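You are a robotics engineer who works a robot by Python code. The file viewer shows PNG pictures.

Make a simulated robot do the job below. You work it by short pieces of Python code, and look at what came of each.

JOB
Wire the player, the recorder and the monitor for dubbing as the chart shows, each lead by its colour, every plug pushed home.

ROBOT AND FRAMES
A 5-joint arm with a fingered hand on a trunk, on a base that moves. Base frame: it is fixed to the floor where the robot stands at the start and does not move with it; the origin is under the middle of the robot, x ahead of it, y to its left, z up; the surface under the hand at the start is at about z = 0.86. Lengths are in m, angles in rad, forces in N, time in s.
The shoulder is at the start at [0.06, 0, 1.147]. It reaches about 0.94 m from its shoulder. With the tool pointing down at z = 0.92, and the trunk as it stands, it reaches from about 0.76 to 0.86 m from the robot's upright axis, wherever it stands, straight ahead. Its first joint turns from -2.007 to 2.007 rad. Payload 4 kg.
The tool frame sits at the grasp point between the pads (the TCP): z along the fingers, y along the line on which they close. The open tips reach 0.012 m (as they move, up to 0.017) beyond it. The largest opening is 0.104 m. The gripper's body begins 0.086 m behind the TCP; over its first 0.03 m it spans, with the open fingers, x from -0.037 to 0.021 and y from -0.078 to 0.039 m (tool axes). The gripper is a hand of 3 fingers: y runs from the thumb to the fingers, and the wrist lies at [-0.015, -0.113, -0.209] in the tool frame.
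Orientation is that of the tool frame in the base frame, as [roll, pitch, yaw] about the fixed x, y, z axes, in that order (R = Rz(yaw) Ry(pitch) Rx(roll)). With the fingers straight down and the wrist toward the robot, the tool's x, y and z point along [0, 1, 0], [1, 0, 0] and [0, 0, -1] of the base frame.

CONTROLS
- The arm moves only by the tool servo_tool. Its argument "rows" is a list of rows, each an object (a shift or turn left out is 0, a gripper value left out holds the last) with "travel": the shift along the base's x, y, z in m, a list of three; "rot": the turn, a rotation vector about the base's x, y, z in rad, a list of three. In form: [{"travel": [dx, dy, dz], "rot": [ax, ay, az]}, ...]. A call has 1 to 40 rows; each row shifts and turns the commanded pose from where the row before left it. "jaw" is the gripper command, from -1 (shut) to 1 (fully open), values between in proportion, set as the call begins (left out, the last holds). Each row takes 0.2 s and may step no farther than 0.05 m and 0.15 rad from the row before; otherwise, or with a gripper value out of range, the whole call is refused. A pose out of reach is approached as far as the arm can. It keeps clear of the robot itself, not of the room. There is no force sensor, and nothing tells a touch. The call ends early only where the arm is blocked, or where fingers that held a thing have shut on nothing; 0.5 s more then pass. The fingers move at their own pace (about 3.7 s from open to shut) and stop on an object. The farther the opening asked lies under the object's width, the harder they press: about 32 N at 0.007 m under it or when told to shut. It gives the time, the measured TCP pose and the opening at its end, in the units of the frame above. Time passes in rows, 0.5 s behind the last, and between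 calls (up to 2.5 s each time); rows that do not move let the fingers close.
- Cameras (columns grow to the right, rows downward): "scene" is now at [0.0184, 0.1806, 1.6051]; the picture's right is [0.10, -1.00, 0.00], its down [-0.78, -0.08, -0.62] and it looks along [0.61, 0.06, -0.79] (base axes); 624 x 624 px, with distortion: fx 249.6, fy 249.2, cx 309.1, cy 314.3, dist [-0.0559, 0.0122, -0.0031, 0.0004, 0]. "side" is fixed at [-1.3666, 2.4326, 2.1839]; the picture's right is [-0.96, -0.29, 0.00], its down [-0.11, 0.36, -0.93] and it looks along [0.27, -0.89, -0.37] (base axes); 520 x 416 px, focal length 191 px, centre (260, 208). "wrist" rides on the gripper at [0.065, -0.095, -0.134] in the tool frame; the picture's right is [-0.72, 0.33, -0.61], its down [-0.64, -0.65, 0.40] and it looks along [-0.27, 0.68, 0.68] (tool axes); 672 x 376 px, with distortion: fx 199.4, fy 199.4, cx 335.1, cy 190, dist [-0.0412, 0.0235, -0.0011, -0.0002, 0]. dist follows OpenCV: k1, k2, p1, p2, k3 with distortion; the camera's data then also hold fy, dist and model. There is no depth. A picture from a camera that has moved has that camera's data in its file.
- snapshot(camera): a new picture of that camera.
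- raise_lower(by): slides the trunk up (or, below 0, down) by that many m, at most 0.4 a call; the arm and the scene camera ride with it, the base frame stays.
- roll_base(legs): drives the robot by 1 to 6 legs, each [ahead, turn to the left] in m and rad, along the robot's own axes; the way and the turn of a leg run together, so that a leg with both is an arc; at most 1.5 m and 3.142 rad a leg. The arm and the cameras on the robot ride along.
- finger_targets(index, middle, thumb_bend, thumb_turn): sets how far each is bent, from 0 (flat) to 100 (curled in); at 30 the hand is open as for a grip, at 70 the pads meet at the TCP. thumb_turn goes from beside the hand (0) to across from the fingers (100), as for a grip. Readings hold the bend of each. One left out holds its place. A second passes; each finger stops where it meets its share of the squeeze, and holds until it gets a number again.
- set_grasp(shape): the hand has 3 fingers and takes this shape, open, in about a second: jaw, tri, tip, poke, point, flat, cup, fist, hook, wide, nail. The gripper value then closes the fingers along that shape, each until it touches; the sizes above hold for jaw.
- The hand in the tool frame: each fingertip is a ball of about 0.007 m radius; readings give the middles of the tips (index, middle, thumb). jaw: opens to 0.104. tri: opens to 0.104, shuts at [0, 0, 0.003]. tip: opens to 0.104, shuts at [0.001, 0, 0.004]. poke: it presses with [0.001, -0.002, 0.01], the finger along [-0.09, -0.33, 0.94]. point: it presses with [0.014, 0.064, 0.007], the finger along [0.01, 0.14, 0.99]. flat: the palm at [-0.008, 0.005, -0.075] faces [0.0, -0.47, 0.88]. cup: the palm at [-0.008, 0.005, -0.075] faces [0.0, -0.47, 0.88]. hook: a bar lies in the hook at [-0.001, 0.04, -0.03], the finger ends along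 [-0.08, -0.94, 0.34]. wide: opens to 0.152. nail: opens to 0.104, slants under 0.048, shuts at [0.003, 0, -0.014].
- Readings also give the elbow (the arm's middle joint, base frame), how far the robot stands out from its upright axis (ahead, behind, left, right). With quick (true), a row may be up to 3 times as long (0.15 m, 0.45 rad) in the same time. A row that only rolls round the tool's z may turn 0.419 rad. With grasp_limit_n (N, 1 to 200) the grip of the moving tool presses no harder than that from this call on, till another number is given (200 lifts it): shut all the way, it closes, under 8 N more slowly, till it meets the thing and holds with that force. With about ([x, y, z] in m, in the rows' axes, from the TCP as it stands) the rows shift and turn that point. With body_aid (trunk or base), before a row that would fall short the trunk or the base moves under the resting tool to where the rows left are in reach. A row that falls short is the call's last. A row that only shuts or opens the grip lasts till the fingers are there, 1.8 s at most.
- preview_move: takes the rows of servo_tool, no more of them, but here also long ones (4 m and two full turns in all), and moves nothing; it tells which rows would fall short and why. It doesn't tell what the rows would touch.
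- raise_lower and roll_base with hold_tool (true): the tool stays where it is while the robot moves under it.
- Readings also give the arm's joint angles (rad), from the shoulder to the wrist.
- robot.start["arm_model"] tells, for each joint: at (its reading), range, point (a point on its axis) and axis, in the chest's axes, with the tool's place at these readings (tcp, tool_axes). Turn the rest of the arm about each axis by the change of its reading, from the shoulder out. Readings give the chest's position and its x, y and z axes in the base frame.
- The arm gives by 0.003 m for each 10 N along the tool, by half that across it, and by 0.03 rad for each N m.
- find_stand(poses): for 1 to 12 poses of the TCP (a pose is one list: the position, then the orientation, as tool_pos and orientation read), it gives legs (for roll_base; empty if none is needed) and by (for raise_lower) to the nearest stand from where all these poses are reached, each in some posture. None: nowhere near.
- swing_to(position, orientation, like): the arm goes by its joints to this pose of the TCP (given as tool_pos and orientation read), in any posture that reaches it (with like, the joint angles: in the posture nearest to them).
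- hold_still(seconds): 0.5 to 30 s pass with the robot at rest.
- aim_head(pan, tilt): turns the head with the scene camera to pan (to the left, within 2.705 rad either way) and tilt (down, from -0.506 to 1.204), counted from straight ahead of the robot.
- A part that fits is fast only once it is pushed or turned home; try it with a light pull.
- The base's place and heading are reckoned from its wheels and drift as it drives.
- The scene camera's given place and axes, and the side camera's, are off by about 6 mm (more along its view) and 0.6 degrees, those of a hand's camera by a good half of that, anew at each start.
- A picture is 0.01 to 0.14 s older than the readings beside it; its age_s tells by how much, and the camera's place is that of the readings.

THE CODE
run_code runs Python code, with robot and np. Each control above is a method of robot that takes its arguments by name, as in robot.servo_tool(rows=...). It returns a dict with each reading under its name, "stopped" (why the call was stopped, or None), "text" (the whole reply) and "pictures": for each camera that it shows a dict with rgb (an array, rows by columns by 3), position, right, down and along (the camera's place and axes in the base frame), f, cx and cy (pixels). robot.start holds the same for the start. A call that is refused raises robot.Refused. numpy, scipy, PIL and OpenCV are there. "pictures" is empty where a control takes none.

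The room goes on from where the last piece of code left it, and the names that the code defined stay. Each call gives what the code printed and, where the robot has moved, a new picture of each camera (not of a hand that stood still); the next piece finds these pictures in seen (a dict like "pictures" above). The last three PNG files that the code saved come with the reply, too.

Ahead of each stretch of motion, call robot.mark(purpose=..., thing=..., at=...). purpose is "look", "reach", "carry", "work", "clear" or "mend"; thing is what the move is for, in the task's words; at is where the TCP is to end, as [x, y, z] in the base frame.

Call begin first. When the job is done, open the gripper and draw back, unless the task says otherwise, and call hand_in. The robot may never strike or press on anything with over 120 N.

Request:
begin()

```text
The code runs in /workdir/runs/start0.
time: 0.0
tool_pos: [0.5769, -0.3459, 1.2025]
orientation: [3.14, 0.006, 0.967]
gripper_width: 0.1036
shape: jaw
bend: [30.0, 30.0, 30.0, 97.0]
fingertips: [[0.0055, 0.0582, 0.0031], [-0.0101, 0.0586, 0.0045], [0.0011, -0.0595, 0.0017]]
joint angles: [0.614, 0.363, 0.0, 1.421, 0.0, 0.712, -0.01]
elbow: [0.1873, -0.0857, 1.4495]
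trunk travel left (down, up): [-0.66, 0.33]
robot x, y, heading: [-0.0009, -0.0011, 0.002]
stands out: [0.641, 0.286, 0.326, 0.406]
chest position: [-0.0006, 0.0003, 1.1465]
chest axes: [[1.0, 0.0, 0.0], [0.0, 1.0, 0.0], [0.0, 0.0, 1.0]]
head pan, tilt: [0.099, 0.906]
at 0 s; pictures: scene, wrist, side
```

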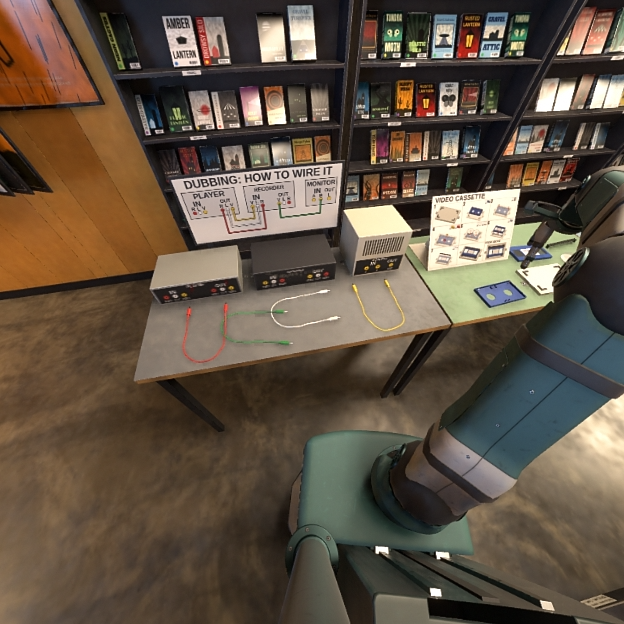

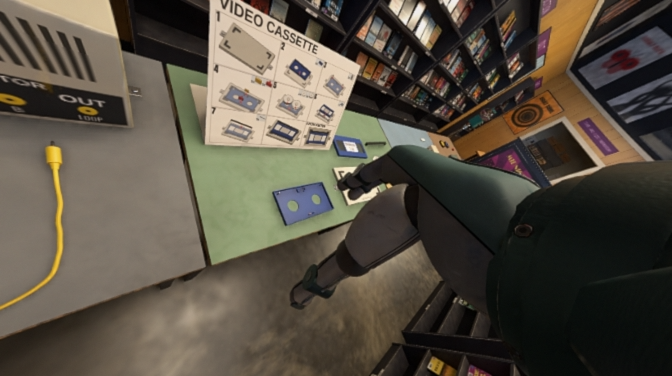

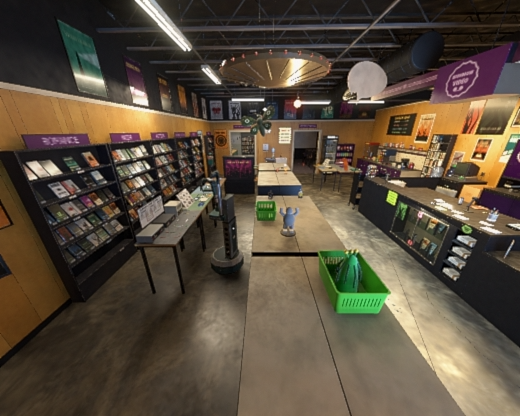

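```python
from PIL import Image
import cv2, json
s=robot.start
print({k:v for k,v in s.items() if k not in('pictures','text')})
for k,p in s['pictures'].items():
    print(k,{a:b for a,b in p.items() if a!='rgb'},p['rgb'].shape)
def crop(p,box,sc,name):
    im=Image.fromarray(p['rgb'] if isinstance(p,dict) else p).crop(box)
    im=im.resize((int(im.width*sc),int(im.height*sc)),Image.BICUBIC); im.save(name)
crop(s['pictures']['scene'],(160,150,360,260),6,'a.png')
crop(s['pictures']['scene'],(130,200,460,390),4,'b.png')
```

```text
{'stopped': None, 'time': 0.0, 'tool_pos': [0.5769, -0.3459, 1.2025], 'orientation': [3.14, 0.006, 0.967], 'gripper_width': 0.1036, 'shape': 'jaw', 'bend': [30.0, 30.0, 30.0, 97.0], 'fingertips': [[0.0055, 0.0582, 0.0031], [-0.0101, 0.0586, 0.0045], [0.0011, -0.0595, 0.0017]], 'joint angles': [0.614, 0.363, 0.0, 1.421, 0.0, 0.712, -0.01], 'elbow': [0.1873, -0.0857, 1.4495], 'trunk travel left (down, up)': [-0.66, 0.33], 'robot x, y, heading': [-0.0009, -0.0011, 0.002], 'stands out': [0.641, 0.286, 0.326, 0.406], 'chest position': [-0.0006, 0.0003, 1.1465], 'chest axes': [[1.0, 0.0, 0.0], [0.0, 1.0, 0.0], [0.0, 0.0, 1.0]], 'head pan, tilt': [0.099, 0.906], 'arm_model': {'at': [0.61366, 0.36338, 0.0, 1.4207, 0.0, 0.71175, -0.01117], 'range': [[-1.95477, 1.95477], [-0.31416, 2.70526], [0.0, 0.0], [0.03491, 2.56563], [0.0, 0.0], [-2.00713, 2.00713], [-3.00197, 3.00197]], 'point': [[0.06, 0.0, -0.0999], [0.06, 0.0, 0.0001], [0.0895, -0.0208, 0.0952], [0.1871, -0.0896, 0.304], [0.2843, -0.158, 0.3165], [0.477, -0.2937, 0.2655], [0.5114, -0.318, 0.2096]], 'axis': [[0.0, 0.0, -1.0], [0.5759, 0.8176, 0.0], [0.0, 0.0, 0.0], [0.5759, 0.8176, 0.0], [0.0, 0.0, 0.0], [0.5759, 0.8176, 0.0], [0.4921, -0.3466, -0.7986]], 'slides': [False, False, False, False, False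, False, False], 'tcp': [0.5781, -0.347, 0.0562], 'tool_axes': [[0.5685, 0.8226, -0.0067], [0.8226, -0.5685, 0.0], [-0.0038, -0.0055, -1.0]]}}
scene {'position': array([0.0184, 0.1806, 1.6051]), 'right': array([ 0.0986, -0.9951,  0.    ]), 'down': array([-0.7836, -0.0776, -0.6164]), 'along': array([ 0.6134,  0.0608, -0.7874]), 'f': 249.6, 'cx': 309.1, 'cy': 314.3, 'fy': 249.2, 'dist': array([-0.0559,  0.0122, -0.0031,  0.0004,  0.    ]), 'model': 'radial', 'age_s': 0.036} (624, 624, 3)
wrist {'position': array([ 0.5385, -0.2383,  1.3366]), 'right': array([-0.1378, -0.7734,  0.6186]), 'down': array([-0.9034, -0.1578, -0.3987]), 'along': array([ 0.406 , -0.6138, -0.677 ]), 'f': 199.4, 'cx': 335.1, 'cy': 190.0, 'fy': 199.4, 'dist': array([-0.0412,  0.0235, -0.0011, -0.0002,  0.    ]), 'model': 'radial', 'age_s': 0.027} (376, 672, 3)
side {'position': array([-1.3666,  2.4326,  2.1839]), 'right': array([-0.9567, -0.2912,  0.    ]), 'down': array([-0.1083,  0.3558, -0.9283]), 'along': array([ 0.2703, -0.8881, -0.3719]), 'f': 190.8, 'cx': 260.0, 'cy': 208.0, 'age_s': 0.069} (416, 520, 3)
at 0 s; pictures: a.png, b.png
```

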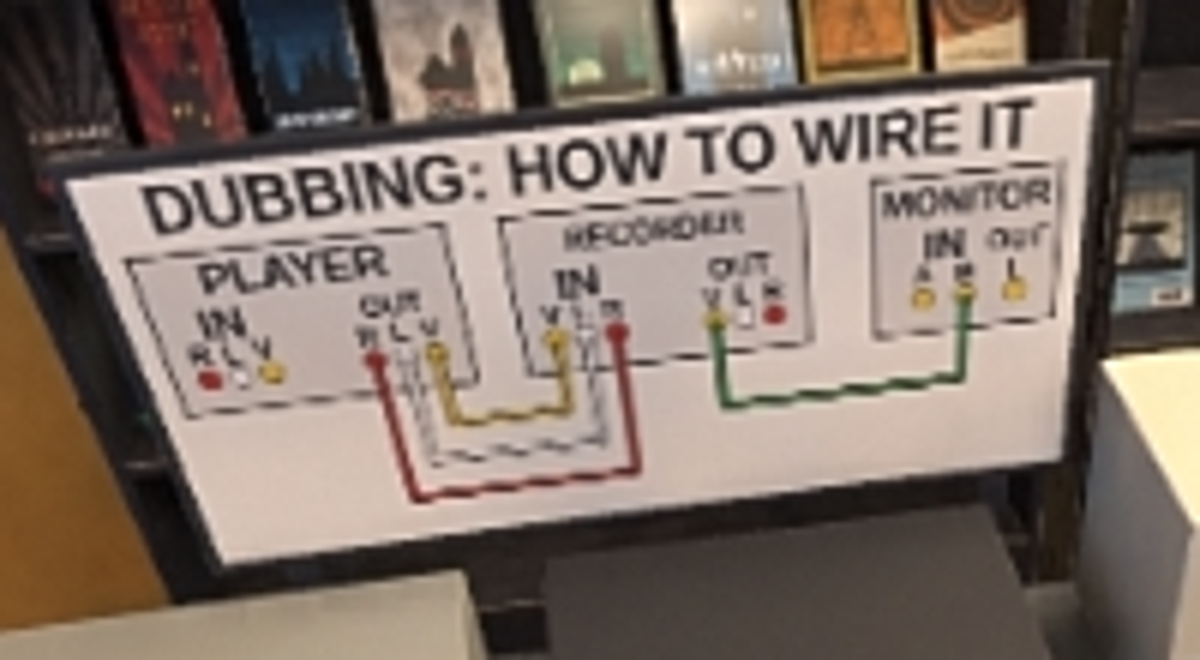

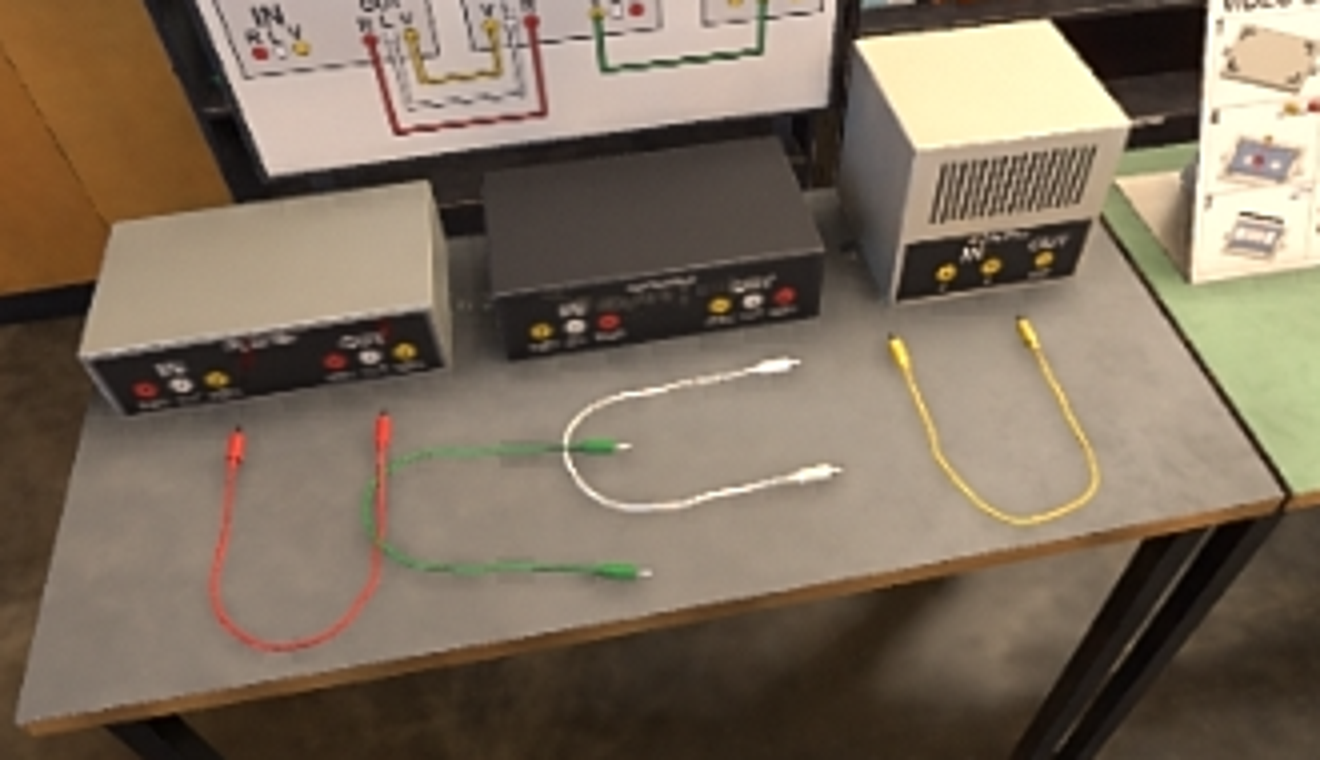

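```python
from scipy.spatial.transform import Rotation as Rot
from scipy.optimize import least_squares
from PIL import ImageDraw
np.set_printoptions(precision=4,suppress=True,linewidth=160)
def KD(p):
    return np.array([[p['f'],0,p['cx']],[0,p.get('fy',p['f']),p['cy']],[0,0,1.]]),np.array(p.get('dist',np.zeros(5)),float)
def Rc(p):
    M=np.array([p['right'],p['down'],p['along']]).T
    U,_,V=np.linalg.svd(M); return U@V
def ray(p,uv):
    K,D=KD(p)
    x=cv2.undistortPointsIter(np.array([[uv]],float),K,D,None,None,(3,50,1e-9))[0,0]
    d=Rc(p)@np.array([x[0],x[1],1]); return d/np.linalg.norm(d)
def onz(p,uv,z):
    d=ray(p,uv);o=np.array(p['position']);return o+d*(z-o[2])/d[2]
def proj(p,X):
    K,D=KD(p);X=np.atleast_2d(X).astype(float)
    Xc=(X-np.array(p['position']))@Rc(p)
    return cv2.projectPoints(Xc,np.zeros(3),np.zeros(3),K,D)[0][:,0].squeeze()
def gcrop(p,box,sc,name,step=10,pts=None,gam=1.0):
    a=p['rgb'] if isinstance(p,dict) else p
    a=(255*(np.clip(a,0,255)/255.)**gam).astype(np.uint8)
    im=Image.fromarray(a).crop(box); im=im.resize((im.width*sc,im.height*sc),Image.BICUBIC)
    d=ImageDraw.Draw(im)
    for u in range((box[0]//step+1)*step,box[2],step):
        x=(u-box[0]+.5)*sc; d.line([x,0,x,8],fill=(0,255,255)); d.text((x-8,9),str(u),fill=(0,255,255))
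        for v in range((box[1]//step+1)*step,box[3],step):
            y=(v-box[1]+.5)*sc; d.ellipse([x-1,y-1,x+1,y+1],fill=(0,255,255))
    for v in range((box[1]//step+1)*step,box[3],step):
        y=(v-box[1]+.5)*sc; d.line([0,y,8,y],fill=(0,255,255)); d.text((10,y-5),str(v),fill=(0,255,255))
    if pts is not None:
        for u,v in np.atleast_2d(pts):
            x=(u-box[0]+.5)*sc;y=(v-box[1]+.5)*sc
            d.line([x-4,y,x+4,y],fill=(255,0,255));d.line([x,y-4,x,y+4],fill=(255,0,255))
    im.save(name)
r=robot.snapshot(camera='scene'); print(r.keys(), r['text'][:300])
def avg(cam,n=6):
    ps=[robot.snapshot(camera=cam)['pictures'][cam] for i in range(n)]
    p=dict(ps[-1]); p['rgb']=np.mean([q['rgb'].astype(float) for q in ps],0).round().astype(np.uint8); return p
S0=s['pictures']['scene'];W0=s['pictures']['wrist']
print(np.abs(r['pictures']['scene']['rgb'].astype(float)-S0['rgb']).mean())
gcrop(S0,(140,240,280,370),8,'a.png')
gcrop(S0,(240,225,420,355),7,'b.png')
gcrop(W0,(0,0,230,340),3,'c.png',20)
```

```text
dict_keys(['stopped', 'text', 'taken', 'pictures']) taken
0.8430291885820732
at 0 s; pictures: a.png, b.png, c.png
```

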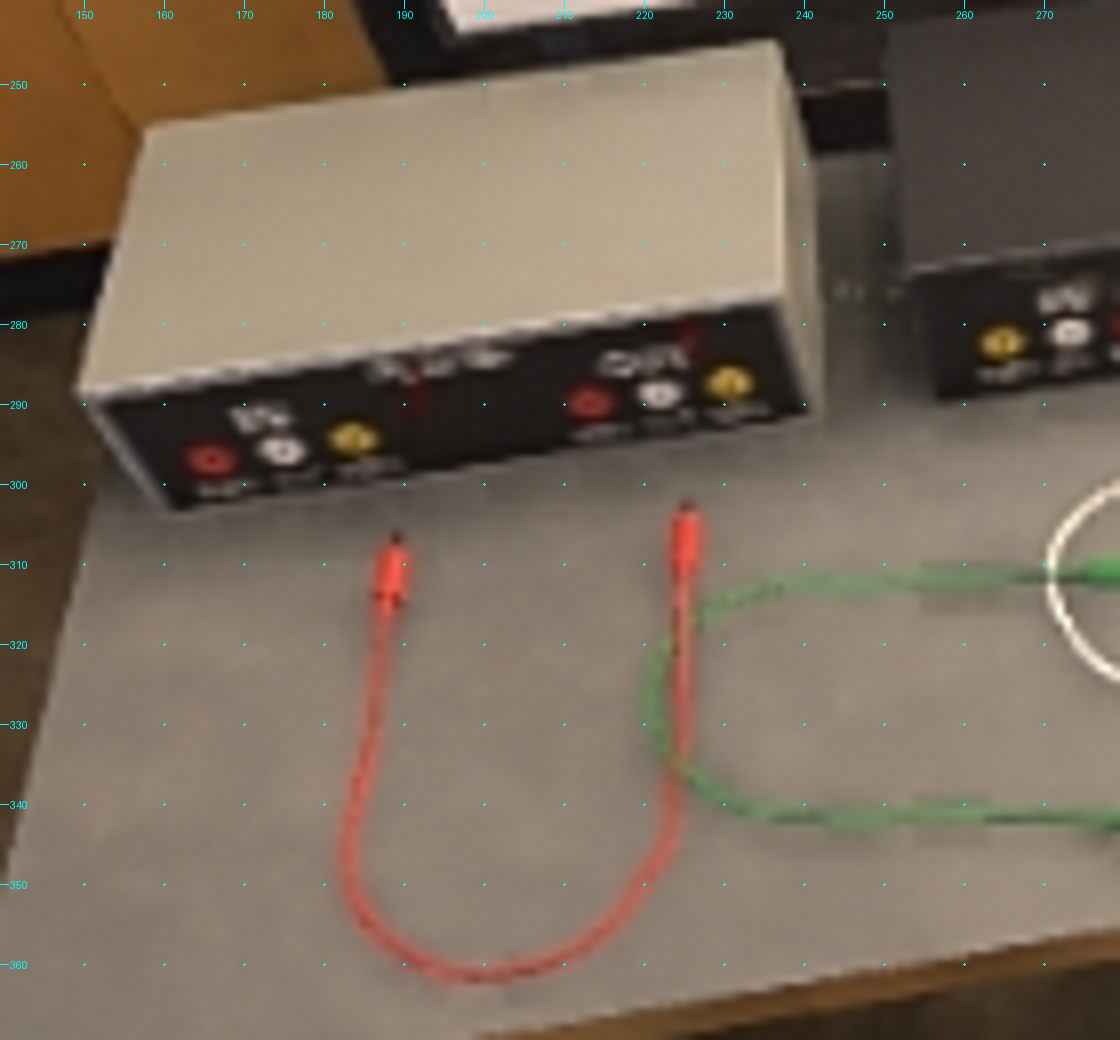

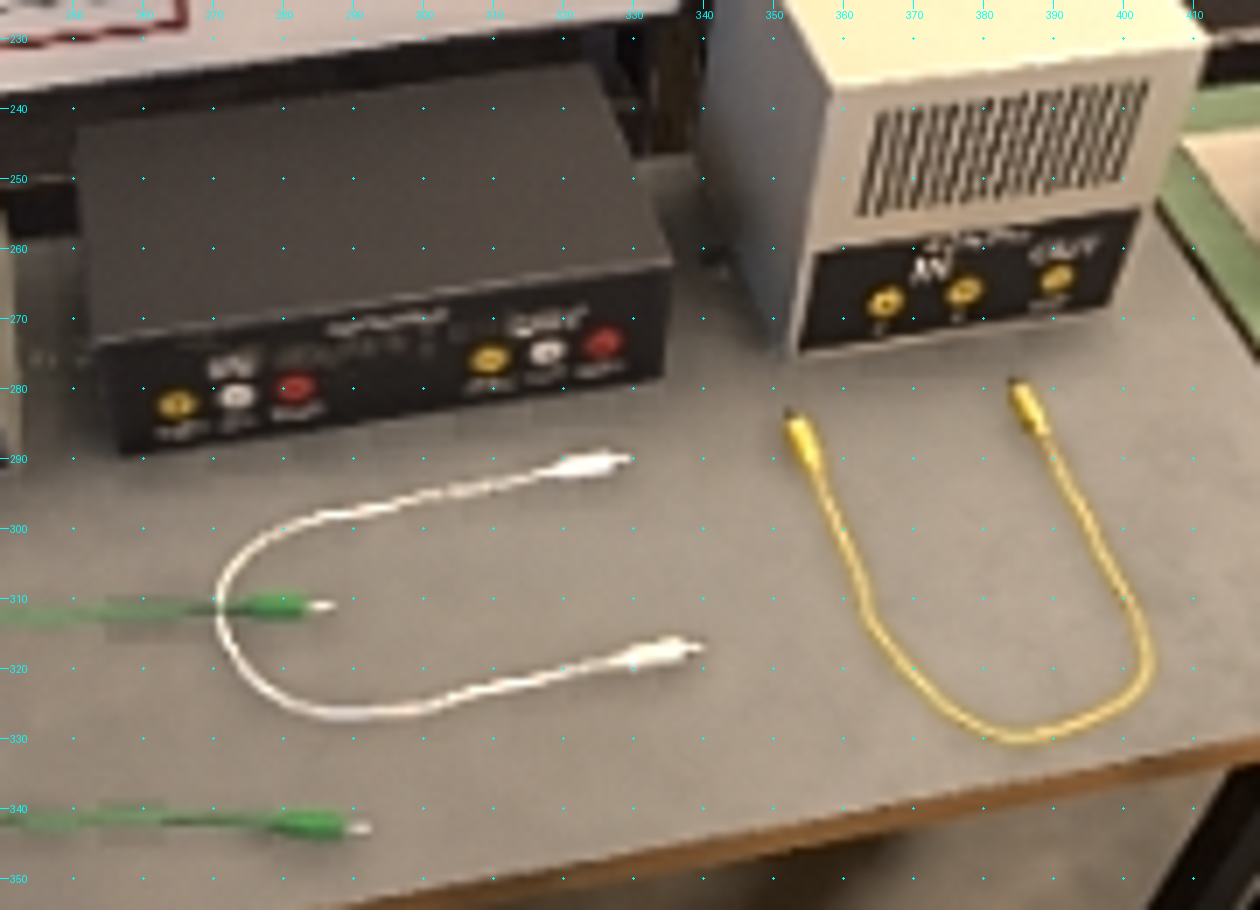

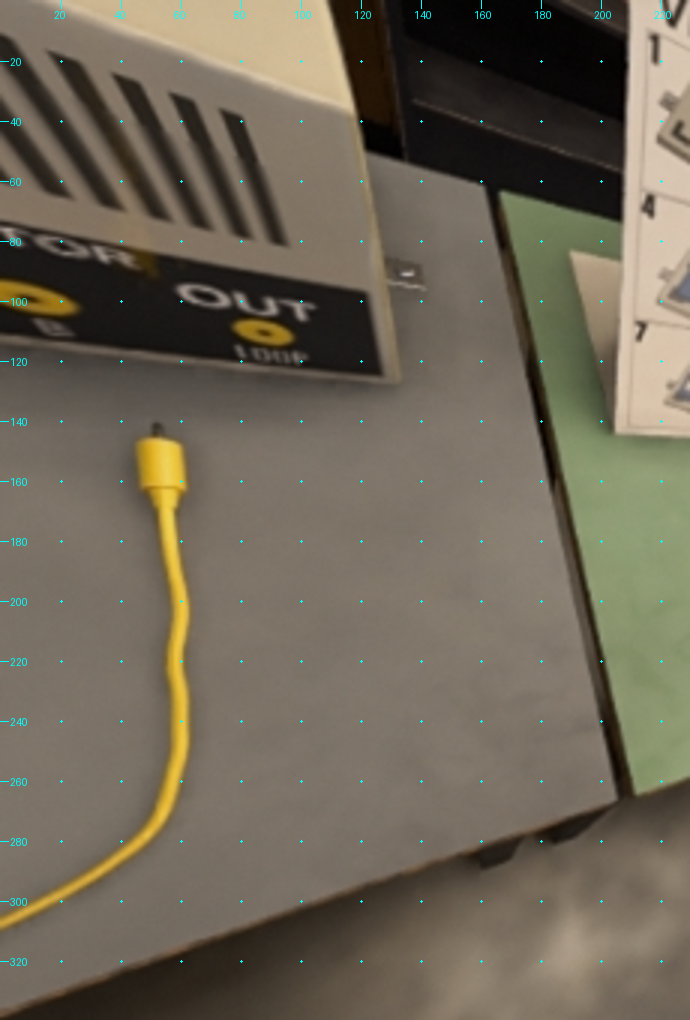

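```python
def tri(obs):
    A=np.zeros((3,3));b=np.zeros(3)
    for p,uv in obs:
        d=ray(p,uv);M=np.eye(3)-np.outer(d,d);A+=M;b+=M@p['position']
    X=np.linalg.solve(A,b)
    return X,[ (proj(p,X)-np.array(uv)).round(2).tolist() for p,uv in obs]
print(tri([(S0,(386,282.5)),(W0,(53.5,154))]))
print(tri([(S0,(390.5,264.3)),(W0,(87.7,110.2))]))
print(tri([(S0,(399,268.5)),(W0,(132.5,127))]))
print(tri([(S0,(411.5,231)),(W0,(117,36))]))
print(tri([(S0,(450.5,322.5)),(W0,(205,266))]))
zt=.86
for n,uv in dict(tl=(134.5,379.5),tr=(450.5,322.5),pl=(160,303.7),pr=(242,291.3),rl=(256.5,289.5),rr=(334.5,278.2),ml=(352.5,275.7),mr=(399,268.5)).items(): print(n,onz(S0,uv,zt))
for n,a,b in [('r1',(189,306.5),(188.3,314.5)),('r2',(225.3,302.5),(225.2,310.5)),('g1',(287,311),(276,311.3)),('g2',(292.3,342.9),(280.5,342.2)),('w1',(329.3,290),(320,291.3)),('w2',(340,317),(329,318.5)),('y1',(352,283),(355,290.7)),('y2',(384,278.5),(387.7,285.5))]:
    A=onz(S0,a,zt+.007);B=onz(S0,b,zt+.007);print(n,A,B,np.linalg.norm(A-B),np.degrees(np.arctan2(*(A-B)[1::-1])))
def onplane(p,uv,P0,n):
    d=ray(p,uv);o=np.array(p['position']);return o+d*((P0-o)@n)/(d@n)
for a,b,L in [((160,303.7),(242,291.3),[(213.2,289.9),(222,288.7),(230.7,287.3),(149,288),(237,275.5)]),((256.5,289.5),(334.5,278.2),[(264.7,282.3),(273.2,281),(281.8,279.8),(309.5,275.8),(317.7,274.7),(325.8,273.4),(335.5,261.7)]),((352.5,275.7),(399,268.5),[(366,267.7),(377.3,266.1),(390.5,264.3),(358.5,237)])]:
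    A=onz(S0,a,zt);B=onz(S0,b,zt);n=np.cross(A-B,[0,0,1]);n/=np.linalg.norm(n);print('n',n)
    for uv in L: print(onplane(S0,uv,A,n))
def topview(p,z,xr,yr,res,name):
    xs=np.arange(xr[1],xr[0],-res);ys=np.arange(yr[1],yr[0],-res)
    X,Y=np.meshgrid(xs,ys,indexing='ij');P=np.stack([X,Y,X*0+z],-1).reshape(-1,3)
    uv=proj(p,P).reshape(len(xs),len(ys),2).astype(np.float32)
    im=Image.fromarray(cv2.remap(p['rgb'],uv[...,0],uv[...,1],cv2.INTER_CUBIC));d=ImageDraw.Draw(im)
    st=.05 if res>.0004 else .01
    for x in np.arange(np.ceil(xr[0]/st)*st,xr[1],st):
        d.text((0,(xr[1]-x)/res-5),'%.2f'%x,fill=(0,255,255))
        for y in np.arange(np.ceil(yr[0]/st)*st,yr[1],st):
            u=(yr[1]-y)/res;v=(xr[1]-x)/res;d.ellipse([u-1,v-1,u+1,v+1],fill=(0,255,255));d.text((u-10,0),'%.2f'%y,fill=(0,255,255))
    im.save(name)
topview(S0,zt+.003,(.38,.95),(-.33,.82),.001,'a.png')
```

```text
(array([ 0.7922, -0.0722,  0.859 ]), [[0.9, 1.68], [-4.7, -4.98]])
(array([ 0.873 , -0.0909,  0.8902]), [[0.71, 1.8], [-3.41, -5.35]])
(array([ 0.8846, -0.1384,  0.8595]), [[0.92, 1.92], [-2.76, -4.83]])
(array([ 0.9015, -0.1359,  1.0411]), [[0.17, 1.66], [-1.8, -5.84]])
(array([ 0.5978, -0.293 ,  0.8712]), [[1.91, 1.04], [-3.36, -2.21]])
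tl [0.2751 0.7723 0.86  ]
tr [ 0.611  -0.2941  0.86  ]
pl [0.5922 0.8367 0.86  ]
pr [0.6908 0.524  0.86  ]
rl [0.7066 0.4667 0.86  ]
rr [0.805  0.1493 0.86  ]
ml [0.8283 0.0724 0.86  ]
mr [ 0.8965 -0.1357  0.86  ]
r1 [0.5848 0.7074 0.867 ] [0.5463 0.6944 0.867 ] 0.0406675935726274 18.60206975442819
r2 [0.6191 0.5707 0.867 ] [0.5797 0.5587 0.867 ] 0.0411869715277901 16.85630093363121
g1 [0.6009 0.3226 0.867 ] [0.5953 0.364  0.867 ] 0.041742308662842446 -82.29641832714164
g2 [0.4627 0.2829 0.867 ] [0.4614 0.3239 0.867 ] 0.04106069574955997 -88.17896688382719
w1 [0.7265 0.1682 0.867 ] [0.7155 0.2054 0.867 ] 0.03870955801700735 -73.53931951531116
w2 [0.5919 0.1217 0.867 ] [0.5809 0.1622 0.867 ] 0.04194954920466579 -74.76782861214201
y1 [0.7761 0.0759 0.867 ] [0.733 0.064 0.867] 0.044751764814251395 15.32714629330674
y2 [ 0.8171 -0.0604  0.867 ] [ 0.7764 -0.0721  0.867 ] 0.042322686877841104 16.151599714438273
n [ 0.9537  0.3007 -0.    ]
[0.6586 0.6263 0.8916]
[0.6689 0.5934 0.891 ]
[0.6793 0.5605 0.8916]
[0.5924 0.8362 0.9498]
[0.6906 0.5246 0.9481]
n [ 0.9552  0.2959 -0.    ]
[0.7181 0.4299 0.8937]
[0.7283 0.3969 0.8942]
[0.7386 0.3634 0.894 ]
[0.7726 0.2537 0.8944]
[0.7829 0.2206 0.8941]
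[0.7931 0.1878 0.895 ]
[0.804  0.1525 0.9511]
n [ 0.9502  0.3116 -0.    ]
[0.8456 0.0197 0.8951]
[ 0.8617 -0.0294  0.8944]
[ 0.8809 -0.0879  0.8933]
[0.827  0.0764 1.0561]
at 0 s; pictures: a.png
```

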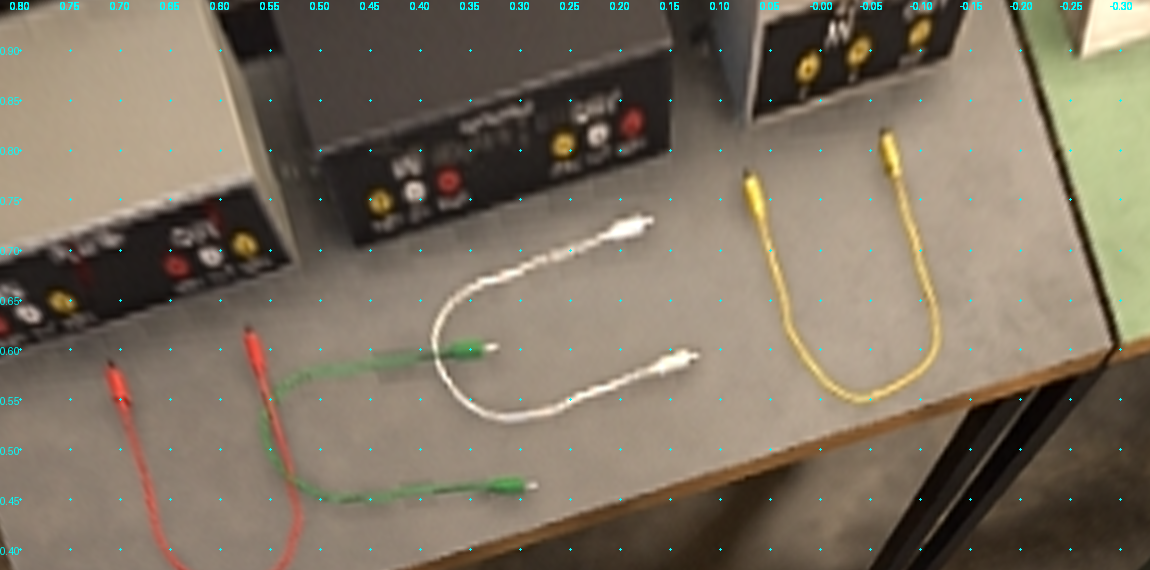

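```python
gcrop(W0,(260,120,520,330),5,'a.png',20,gam=.6,pts=proj(W0,np.array(s['tool_pos'])+Rot.from_euler('xyz',s['orientation']).apply(s['fingertips'])))
gcrop(S0,(490,150,624,300),7,'b.png',20,gam=.6,pts=proj(S0,np.vstack([np.array(s['tool_pos'])+Rot.from_euler('xyz',s['orientation']).apply(s['fingertips']),W0['position']])))
gcrop(s['pictures']['side'],(120,160,280,305),7,'c.png',20,gam=.6)
aT=np.radians(17.4);RT=Rot.from_euler('z',aT).as_matrix()
toT=lambda X:np.array(X)@RT
frT=lambda X:np.array(X)@RT.T
for uv,z in [((383,397),0),((396,395),0),((220,431),0),((305,440),1.03),((350,431),1.03),((310,548),1.03),((470,553),1.03),((291,490),.25),((289,520),.25),((301,472),.25)]: print(uv,onz(S0,uv,z),toT(onz(S0,uv,z)))
```

```text
(383, 397) [ 0.6299 -0.2448  0.    ] [ 0.5279 -0.4219  0.    ]
(396, 395) [ 0.6509 -0.3317  0.    ] [ 0.5219 -0.5112  0.    ]
(220, 431) [0.3167 0.7539 0.    ] [0.5276 0.6247 0.    ]
(305, 440) [0.1272 0.2002 1.03  ] [0.1813 0.153  1.03  ]
(350, 431) [0.1546 0.1051 1.03  ] [0.179  0.0541 1.03  ]
(310, 548) [-0.0481  0.1726  1.03  ] [0.0057 0.1791 1.03  ]
(470, 553) [-0.0316 -0.1039  1.03  ] [-0.0613 -0.0897  1.03  ]
(291, 490) [0.0561 0.267  0.25  ] [0.1334 0.238  0.25  ]
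(289, 520) [-0.0545  0.2604  0.25  ] [0.0259 0.2647 0.25  ]
(301, 472) [0.1326 0.2303 0.25  ] [0.1954 0.1801 0.25  ]
at 0 s; pictures: a.png, b.png, c.png
```

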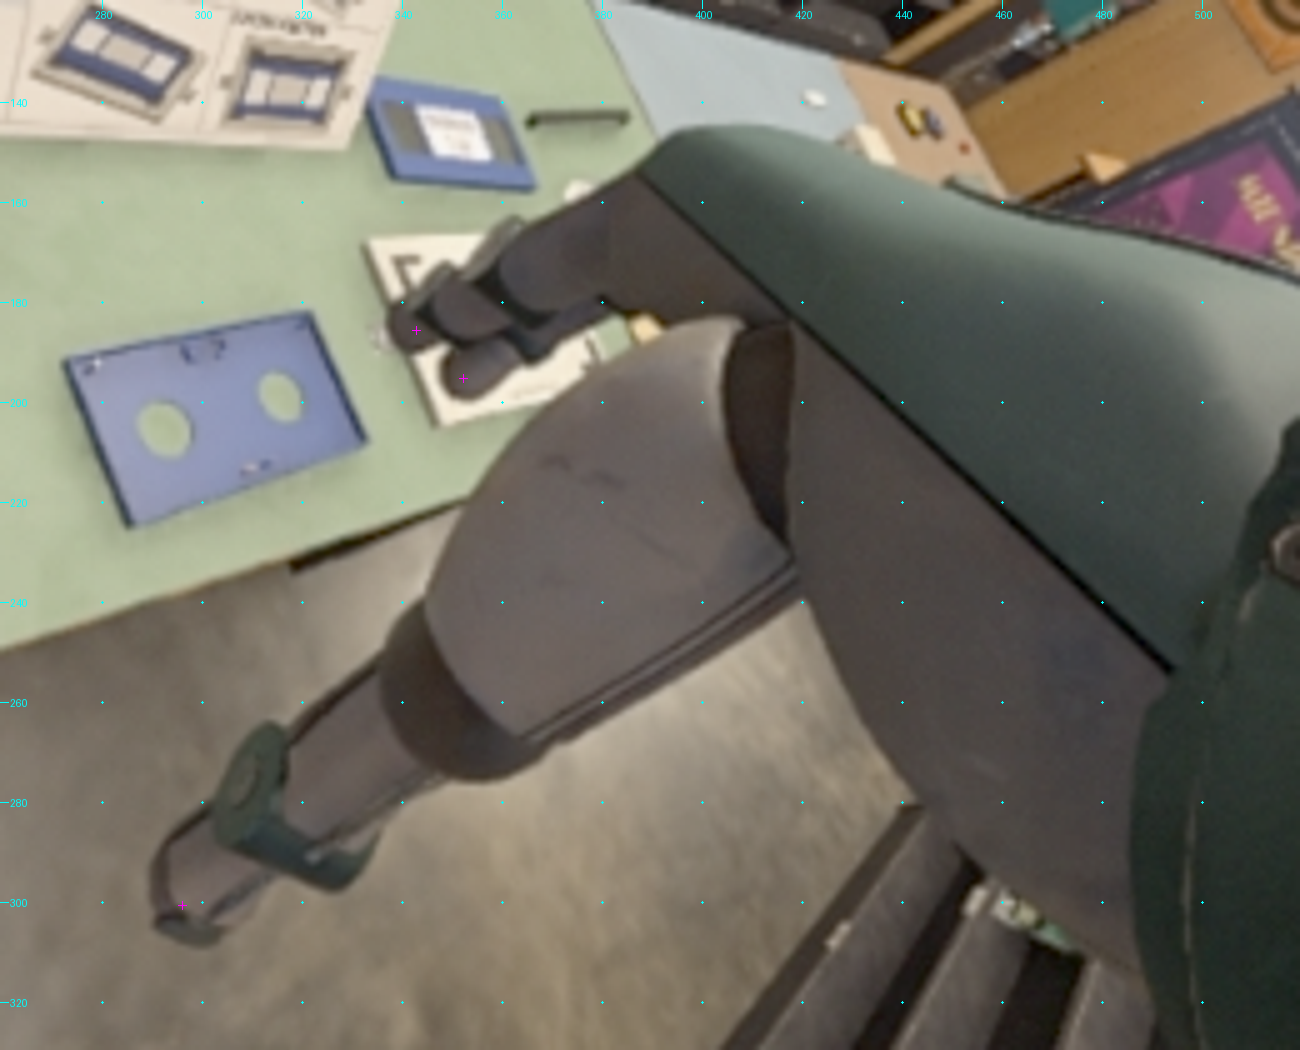

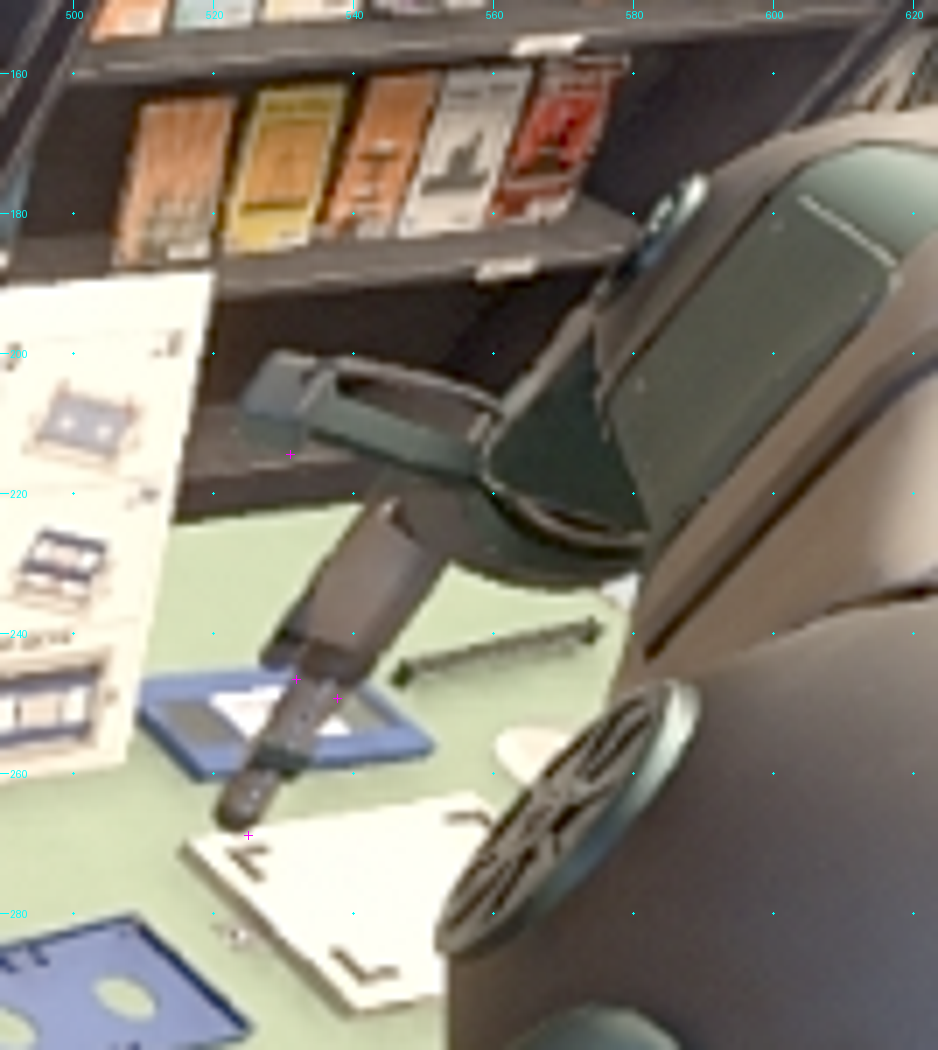

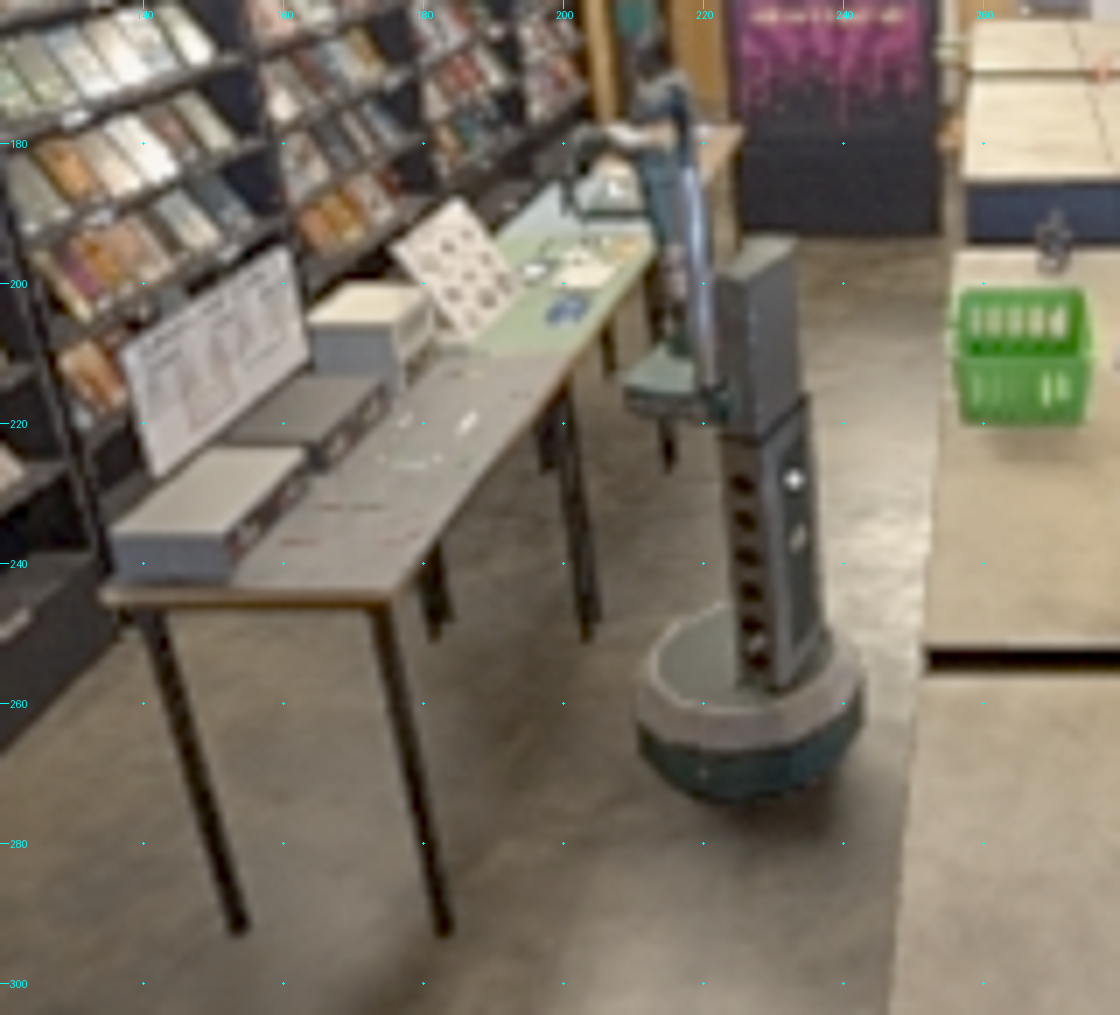

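```python
am=s['arm_model'];IDX=[0,1,3,5,6]
A0=np.array(am['at'])[IDX];PT=np.array(am['point'])[IDX];AX=np.array(am['axis'])[IDX];AX/=np.linalg.norm(AX,axis=1)[:,None];RG=np.array(am['range'])[IDX]
def orth(M):
    U,_,V=np.linalg.svd(M);return U@V
R0=orth(np.array(am['tool_axes']).T);P0=np.array(am['tcp'])
Rz=lambda a:Rot.from_euler('z',a).as_matrix()
rv=lambda v:Rot.from_rotvec(v).as_matrix()
lg=lambda M:Rot.from_matrix(M).as_rotvec()
def fkc(q,pts=False):
    R=np.eye(3);t=np.zeros(3);J=[]
    for i in range(5):
        J.append(R@PT[i]+t)
        Q=rv(AX[i]*(q[i]-A0[i]));t=t+R@(PT[i]-Q@PT[i]);R=R@Q
    return (R@P0+t,R@R0,np.array(J)) if pts else (R@P0+t,R@R0)
def fk(q,ch):
    p,R=fkc(q);return ch[0]+ch[1]@p,ch[1]@R
def chest(r): return np.array(r['chest position']),orth(np.array(r['chest axes']).T)
def qof(r): return np.array(r['joint angles'])[IDX]
def pose(r): return np.array(r['tool_pos']),Rot.from_euler('xyz',r['orientation']).as_matrix()
print(fk(qof(s),chest(s)),pose(s))
print('roll axis in tool',R0.T@AX[4],R0.T@(PT[3]-P0))
def ik(ch,res,q0):
    o=least_squares(lambda q:res(*fk(q,ch)),np.clip(q0,RG[:,0]+1e-3,RG[:,1]-1e-3),bounds=(RG[:,0],RG[:,1]),xtol=1e-12,ftol=1e-12)
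    return o.x,np.linalg.norm(o.fun)
G0=np.array([.001,0,.004])
def seed(ch,X,roll):
    d=ch[1].T@(X-ch[0]);return np.array([-np.arctan2(d[1],d[0]-.06),1.,1.3,.3,roll])
def ik_pick(ch,X,u,q0=None,tau=0,g=G0):
    if q0 is None:q0=seed(ch,X,0)
    return ik(ch,lambda p,R:np.r_[p+R@g-X,.3*R[:,1]@u,.3*(R[2,1]+np.sin(tau))],q0)
def ik_dir(ch,X,u,gt,ut,q0):
    return ik(ch,lambda p,R:np.r_[p+R@gt-X,.3*(R@ut-u)],q0)
def chT(x,y,h,z=1.1465): return np.array([x,y,z]),Rz(np.radians(h))
dirv=lambda a:np.array([np.cos(np.radians(a)),np.sin(np.radians(a)),0])
PL=dict(r1=(.74,.5,1),r2=(.732,.359,0),g1=(.675,.157,-100),g2=(.534,.16,-105),w1=(.743,-.028,-91),w2=(.602,-.032,-92),y1=(.734,-.159,-2),y2=(.732,-.301,-1))
SK=dict(pR=.4006,pL=.366,pV=.3316,rV=.1954,rL=.161,rR=.126,oV=.011,mB=-.286)
def test(n,sk,c1,c2=None):
    c2=c2 or c1
    x,y,a=PL[n];X=np.array([x,y,.867]);q,e=ik_pick(c1,X,dirv(a));p,R=fk(q,c1);ut=R.T@dirv(a)
    Y=np.array([.785,SK[sk],.893]);q2,e2=ik_dir(c2,Y,dirv(0),G0,ut,seed(c2,Y,1.2*np.sign(ut[0])));p2,R2=fk(q2,c2)
    print(n,sk,'pick',np.degrees(q).round(),round(e,4),'sx',np.sign(ut[0]),'th',np.degrees(np.arcsin(ut[2])).round(),'| ins',np.degrees(q2).round(),round(e2,4),'tau',np.degrees(np.arcsin(-R2[2,1])).round())
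cA=chT(.26,-.16,0);cB=chT(.2,.33,-20)
test('r1','pR',cA);test('r2','rR',cA);test('w1','pL',cB,cA);test('w1','pL',cB);test('w2','rL',cB);test('y1','pV',cB);test('g1','oV',cB);test('g2','mB',cB,chT(.2,0,0))
def rows_from(P):
    return [dict(travel=(b[0]-a[0]).tolist(),rot=lg(b[1]@a[1].T).tolist()) for a,b in zip(P[:-1],P[1:])]
q0=qof(s);ch=chest(s)
qa=np.array([-.9,1.0,1.0,.3,-.7])
Q=[q0+(qa-q0)*t for t in np.linspace(0,1,15)]+[qa+np.array([-t,0,0,0,0]) for t in np.linspace(.1,1.0,10)]
print(robot.preview_move(rows=rows_from([fk(q,ch) for q in Q]))['text'])
```

```text
(array([ 0.5773, -0.3468,  1.2028]), array([[ 0.5696,  0.8219, -0.0035],
       [ 0.8219, -0.5696, -0.0048],
       [-0.006 , -0.0002, -1.    ]])) (array([ 0.5769, -0.3459,  1.2025]), array([[ 0.5678,  0.8232, -0.0021],
       [ 0.8232, -0.5678, -0.0058],
       [-0.006 ,  0.0016, -1.    ]]))
roll axis in tool [-0.      0.6019  0.7986] [-0.015  -0.1135 -0.2092]
r1 pR pick [-59.  68.  57.   9. -42.] 0.0 sx -1.0 th 29.0 | ins [-52.  58.  70.  13. -50.] 0.0 tau 9.0
r2 rR pick [-53.  51.  97. -17. -49.] 0.0 sx -1.0 th 34.0 | ins [-35.  36. 115.  -4. -73.] 0.0 tau 22.0
w1 pL pick [ 13.  44. 111. -20. -42.] 0.0 sx -1.0 th 29.0 | ins [-50.  55.  77.  12. -52.] 0.0 tau 11.0
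w1 pL pick [ 13.  44. 111. -20. -42.] 0.0 sx -1.0 th 29.0 | ins [-30.  36. 112.   9. -97.] 0.0 tau 36.0
w2 rL pick [ 22.  38. 135. -45. -54.] 0.0 sx -1.0 th 40.0 | ins [  -8.   36.  119.   -7. -130.] 0.0 tau 51.0
y1 pV pick [ 28.  55. 103. -34.  61.] 0.0 sx 1.0 th 47.0 | ins [-20.  36. 128. -20. 123.] 0.0 tau 48.0
g1 oV pick [  1.  32. 134. -24. -14.] 0.0 sx -1.0 th 8.0 | ins [   6.   49.   83.   40. -121.] 0.0 tau 40.0
g2 mB pick [  9.  28. 147. -28. -16.] 0.0499 sx -1.0 th 9.0 | ins [  25.   48.   86.   38. -120.] 0.0 tau 41.0
would fall short: row 24 (row 24: the arm would meet the robot's body; short by 0.029 m and 0.035 rad; no clear posture reaches the last pose from here; with body_aid the robot looks for a place from which the rows are in reach)
fingertips at the last pose, as now bent (base frame): [[-0.233, 0.79, 0.998], [-0.224, 0.802, 1.006], [-0.141, 0.719, 0.996]]
at 0 s; pictures: scene, wrist, side
```

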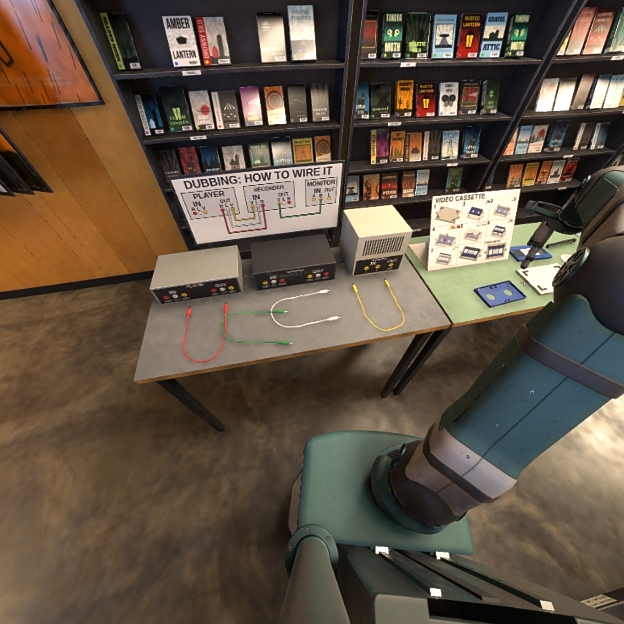

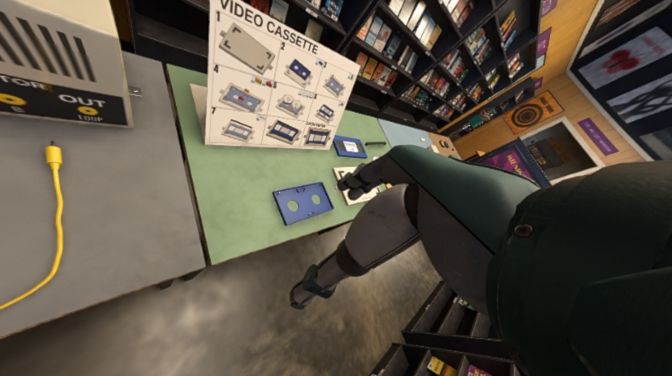

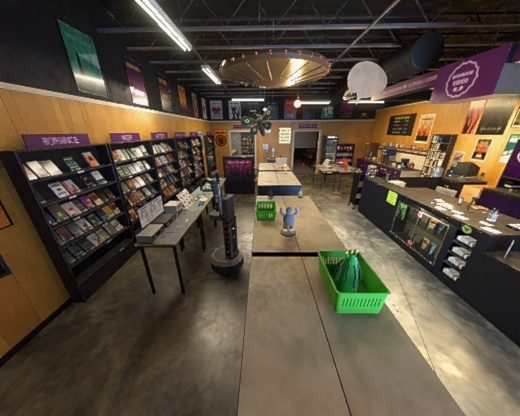

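```python
LOG=[];cur=s
def upd(r,tag=''):
    global cur
    cur=r
    print(tag,'t',r['time'],'stop',r['stopped'],'tcp',r['tool_pos'],'w',r['gripper_width'],'tips',r['fingertips'],'bend',r['bend'],'q',np.degrees(qof(r)).round(1),'base',r['robot x, y, heading'],'chz',r['chest position'][2])
    e=dict(r=r,tag=tag,stand=STAND,W=avg('wrist',4),S=avg('scene',2));LOG.append(e);return e
STAND=0
LOG.append(dict(r=s,tag='start',stand=0,W=avg('wrist',4),S=avg('scene',2)))
def chB(x,y,h,z=1.1465): return frT([x,y,z]),Rz(np.radians(h)+aT)
def resample(f,dp=.035,dr=.1,ease=True,nmin=1):
    ts=np.linspace(0,1,41);P=[f(t) for t in ts]
    c=np.r_[0,np.cumsum([max(np.linalg.norm(b[0]-a[0])/dp,np.linalg.norm(lg(b[1]@a[1].T))/dr,1e-9) for a,b in zip(P[:-1],P[1:])])]
    n=max(nmin,int(np.ceil(c[-1]*(1.15 if ease else 1))));x=np.linspace(0,1,n+1)
    if ease:x=x-.45*np.sin(2*np.pi*x)/(2*np.pi)
    return [f(t) for t in np.interp(x*c[-1],c,ts)]
cA=chB(.25,-.17,-25)
X=frT([.70,.33,.867+.13]);qh,e=ik_pick(cA,X,frT(dirv(0)));print(np.degrees(qh),e)
q0=qof(cur);ch=chest(cur)
P=resample(lambda t:fk(q0+(qh-q0)*t,ch),dp=.038);print(len(P),toT([p for p,R in P])[::4])
rows=rows_from(P);print(robot.preview_move(rows=rows)['text'])
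robot.mark(purpose='reach',thing='red lead, right plug',at=frT([.732,.359,.87]).tolist())
r=robot.set_grasp(shape='tip');print(r['fingertips'])
e=upd(robot.servo_tool(rows=rows,jaw=-.4),'swing')
p,R=pose(cur)
gcrop(e['W'],(260,120,520,330),5,'a.png',20,gam=.6,pts=proj(e['W'],p+np.array(cur['fingertips'])@R.T))
print(P[-1][0]-p,lg(P[-1][1]@R.T))
```

```text
[-79.4504  34.8245  98.9864  -1.5134 -46.7208] 2.666978658319641e-15
40 [[ 0.4472 -0.5035  1.2028]
 [ 0.506  -0.4567  1.1893]
 [ 0.5725 -0.3862  1.1722]
 [ 0.6433 -0.2751  1.1493]
 [ 0.6963 -0.1183  1.1213]
 [ 0.7043  0.0666  1.0911]
 [ 0.6592  0.2432  1.0625]
 [ 0.5803  0.3807  1.0387]
 [ 0.497   0.4714  1.021 ]
 [ 0.4256  0.5267  1.0084]]
every row is in reach
fingertips at the last pose, as now bent (base frame): [[0.168, 0.694, 0.995], [0.181, 0.701, 1.003], [0.222, 0.59, 0.999]]
[[0.0003, 0.0578, 0.0033], [-0.0087, -0.0034, -0.0419], [0.0011, -0.0595, 0.0017]]
swing t 9.2 stop None tcp [0.197, 0.6448, 1.0] w 0.0305 tips [[0.0006, 0.0222, 0.0043], [-0.009, -0.0034, -0.0477], [-0.0002, -0.0238, 0.0029]] bend [58.0, 93.0, 58.0, 100.0] q [-79.4  35.1  98.7  -1.5 -46.9] base [-0.0009, -0.0011, 0.002] chz 1.1465
[-0.0023 -0.0017  0.0009] [ 0.0002  0.0027 -0.0034]
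at 9 s; pictures: scene, wrist, side, a.png
```

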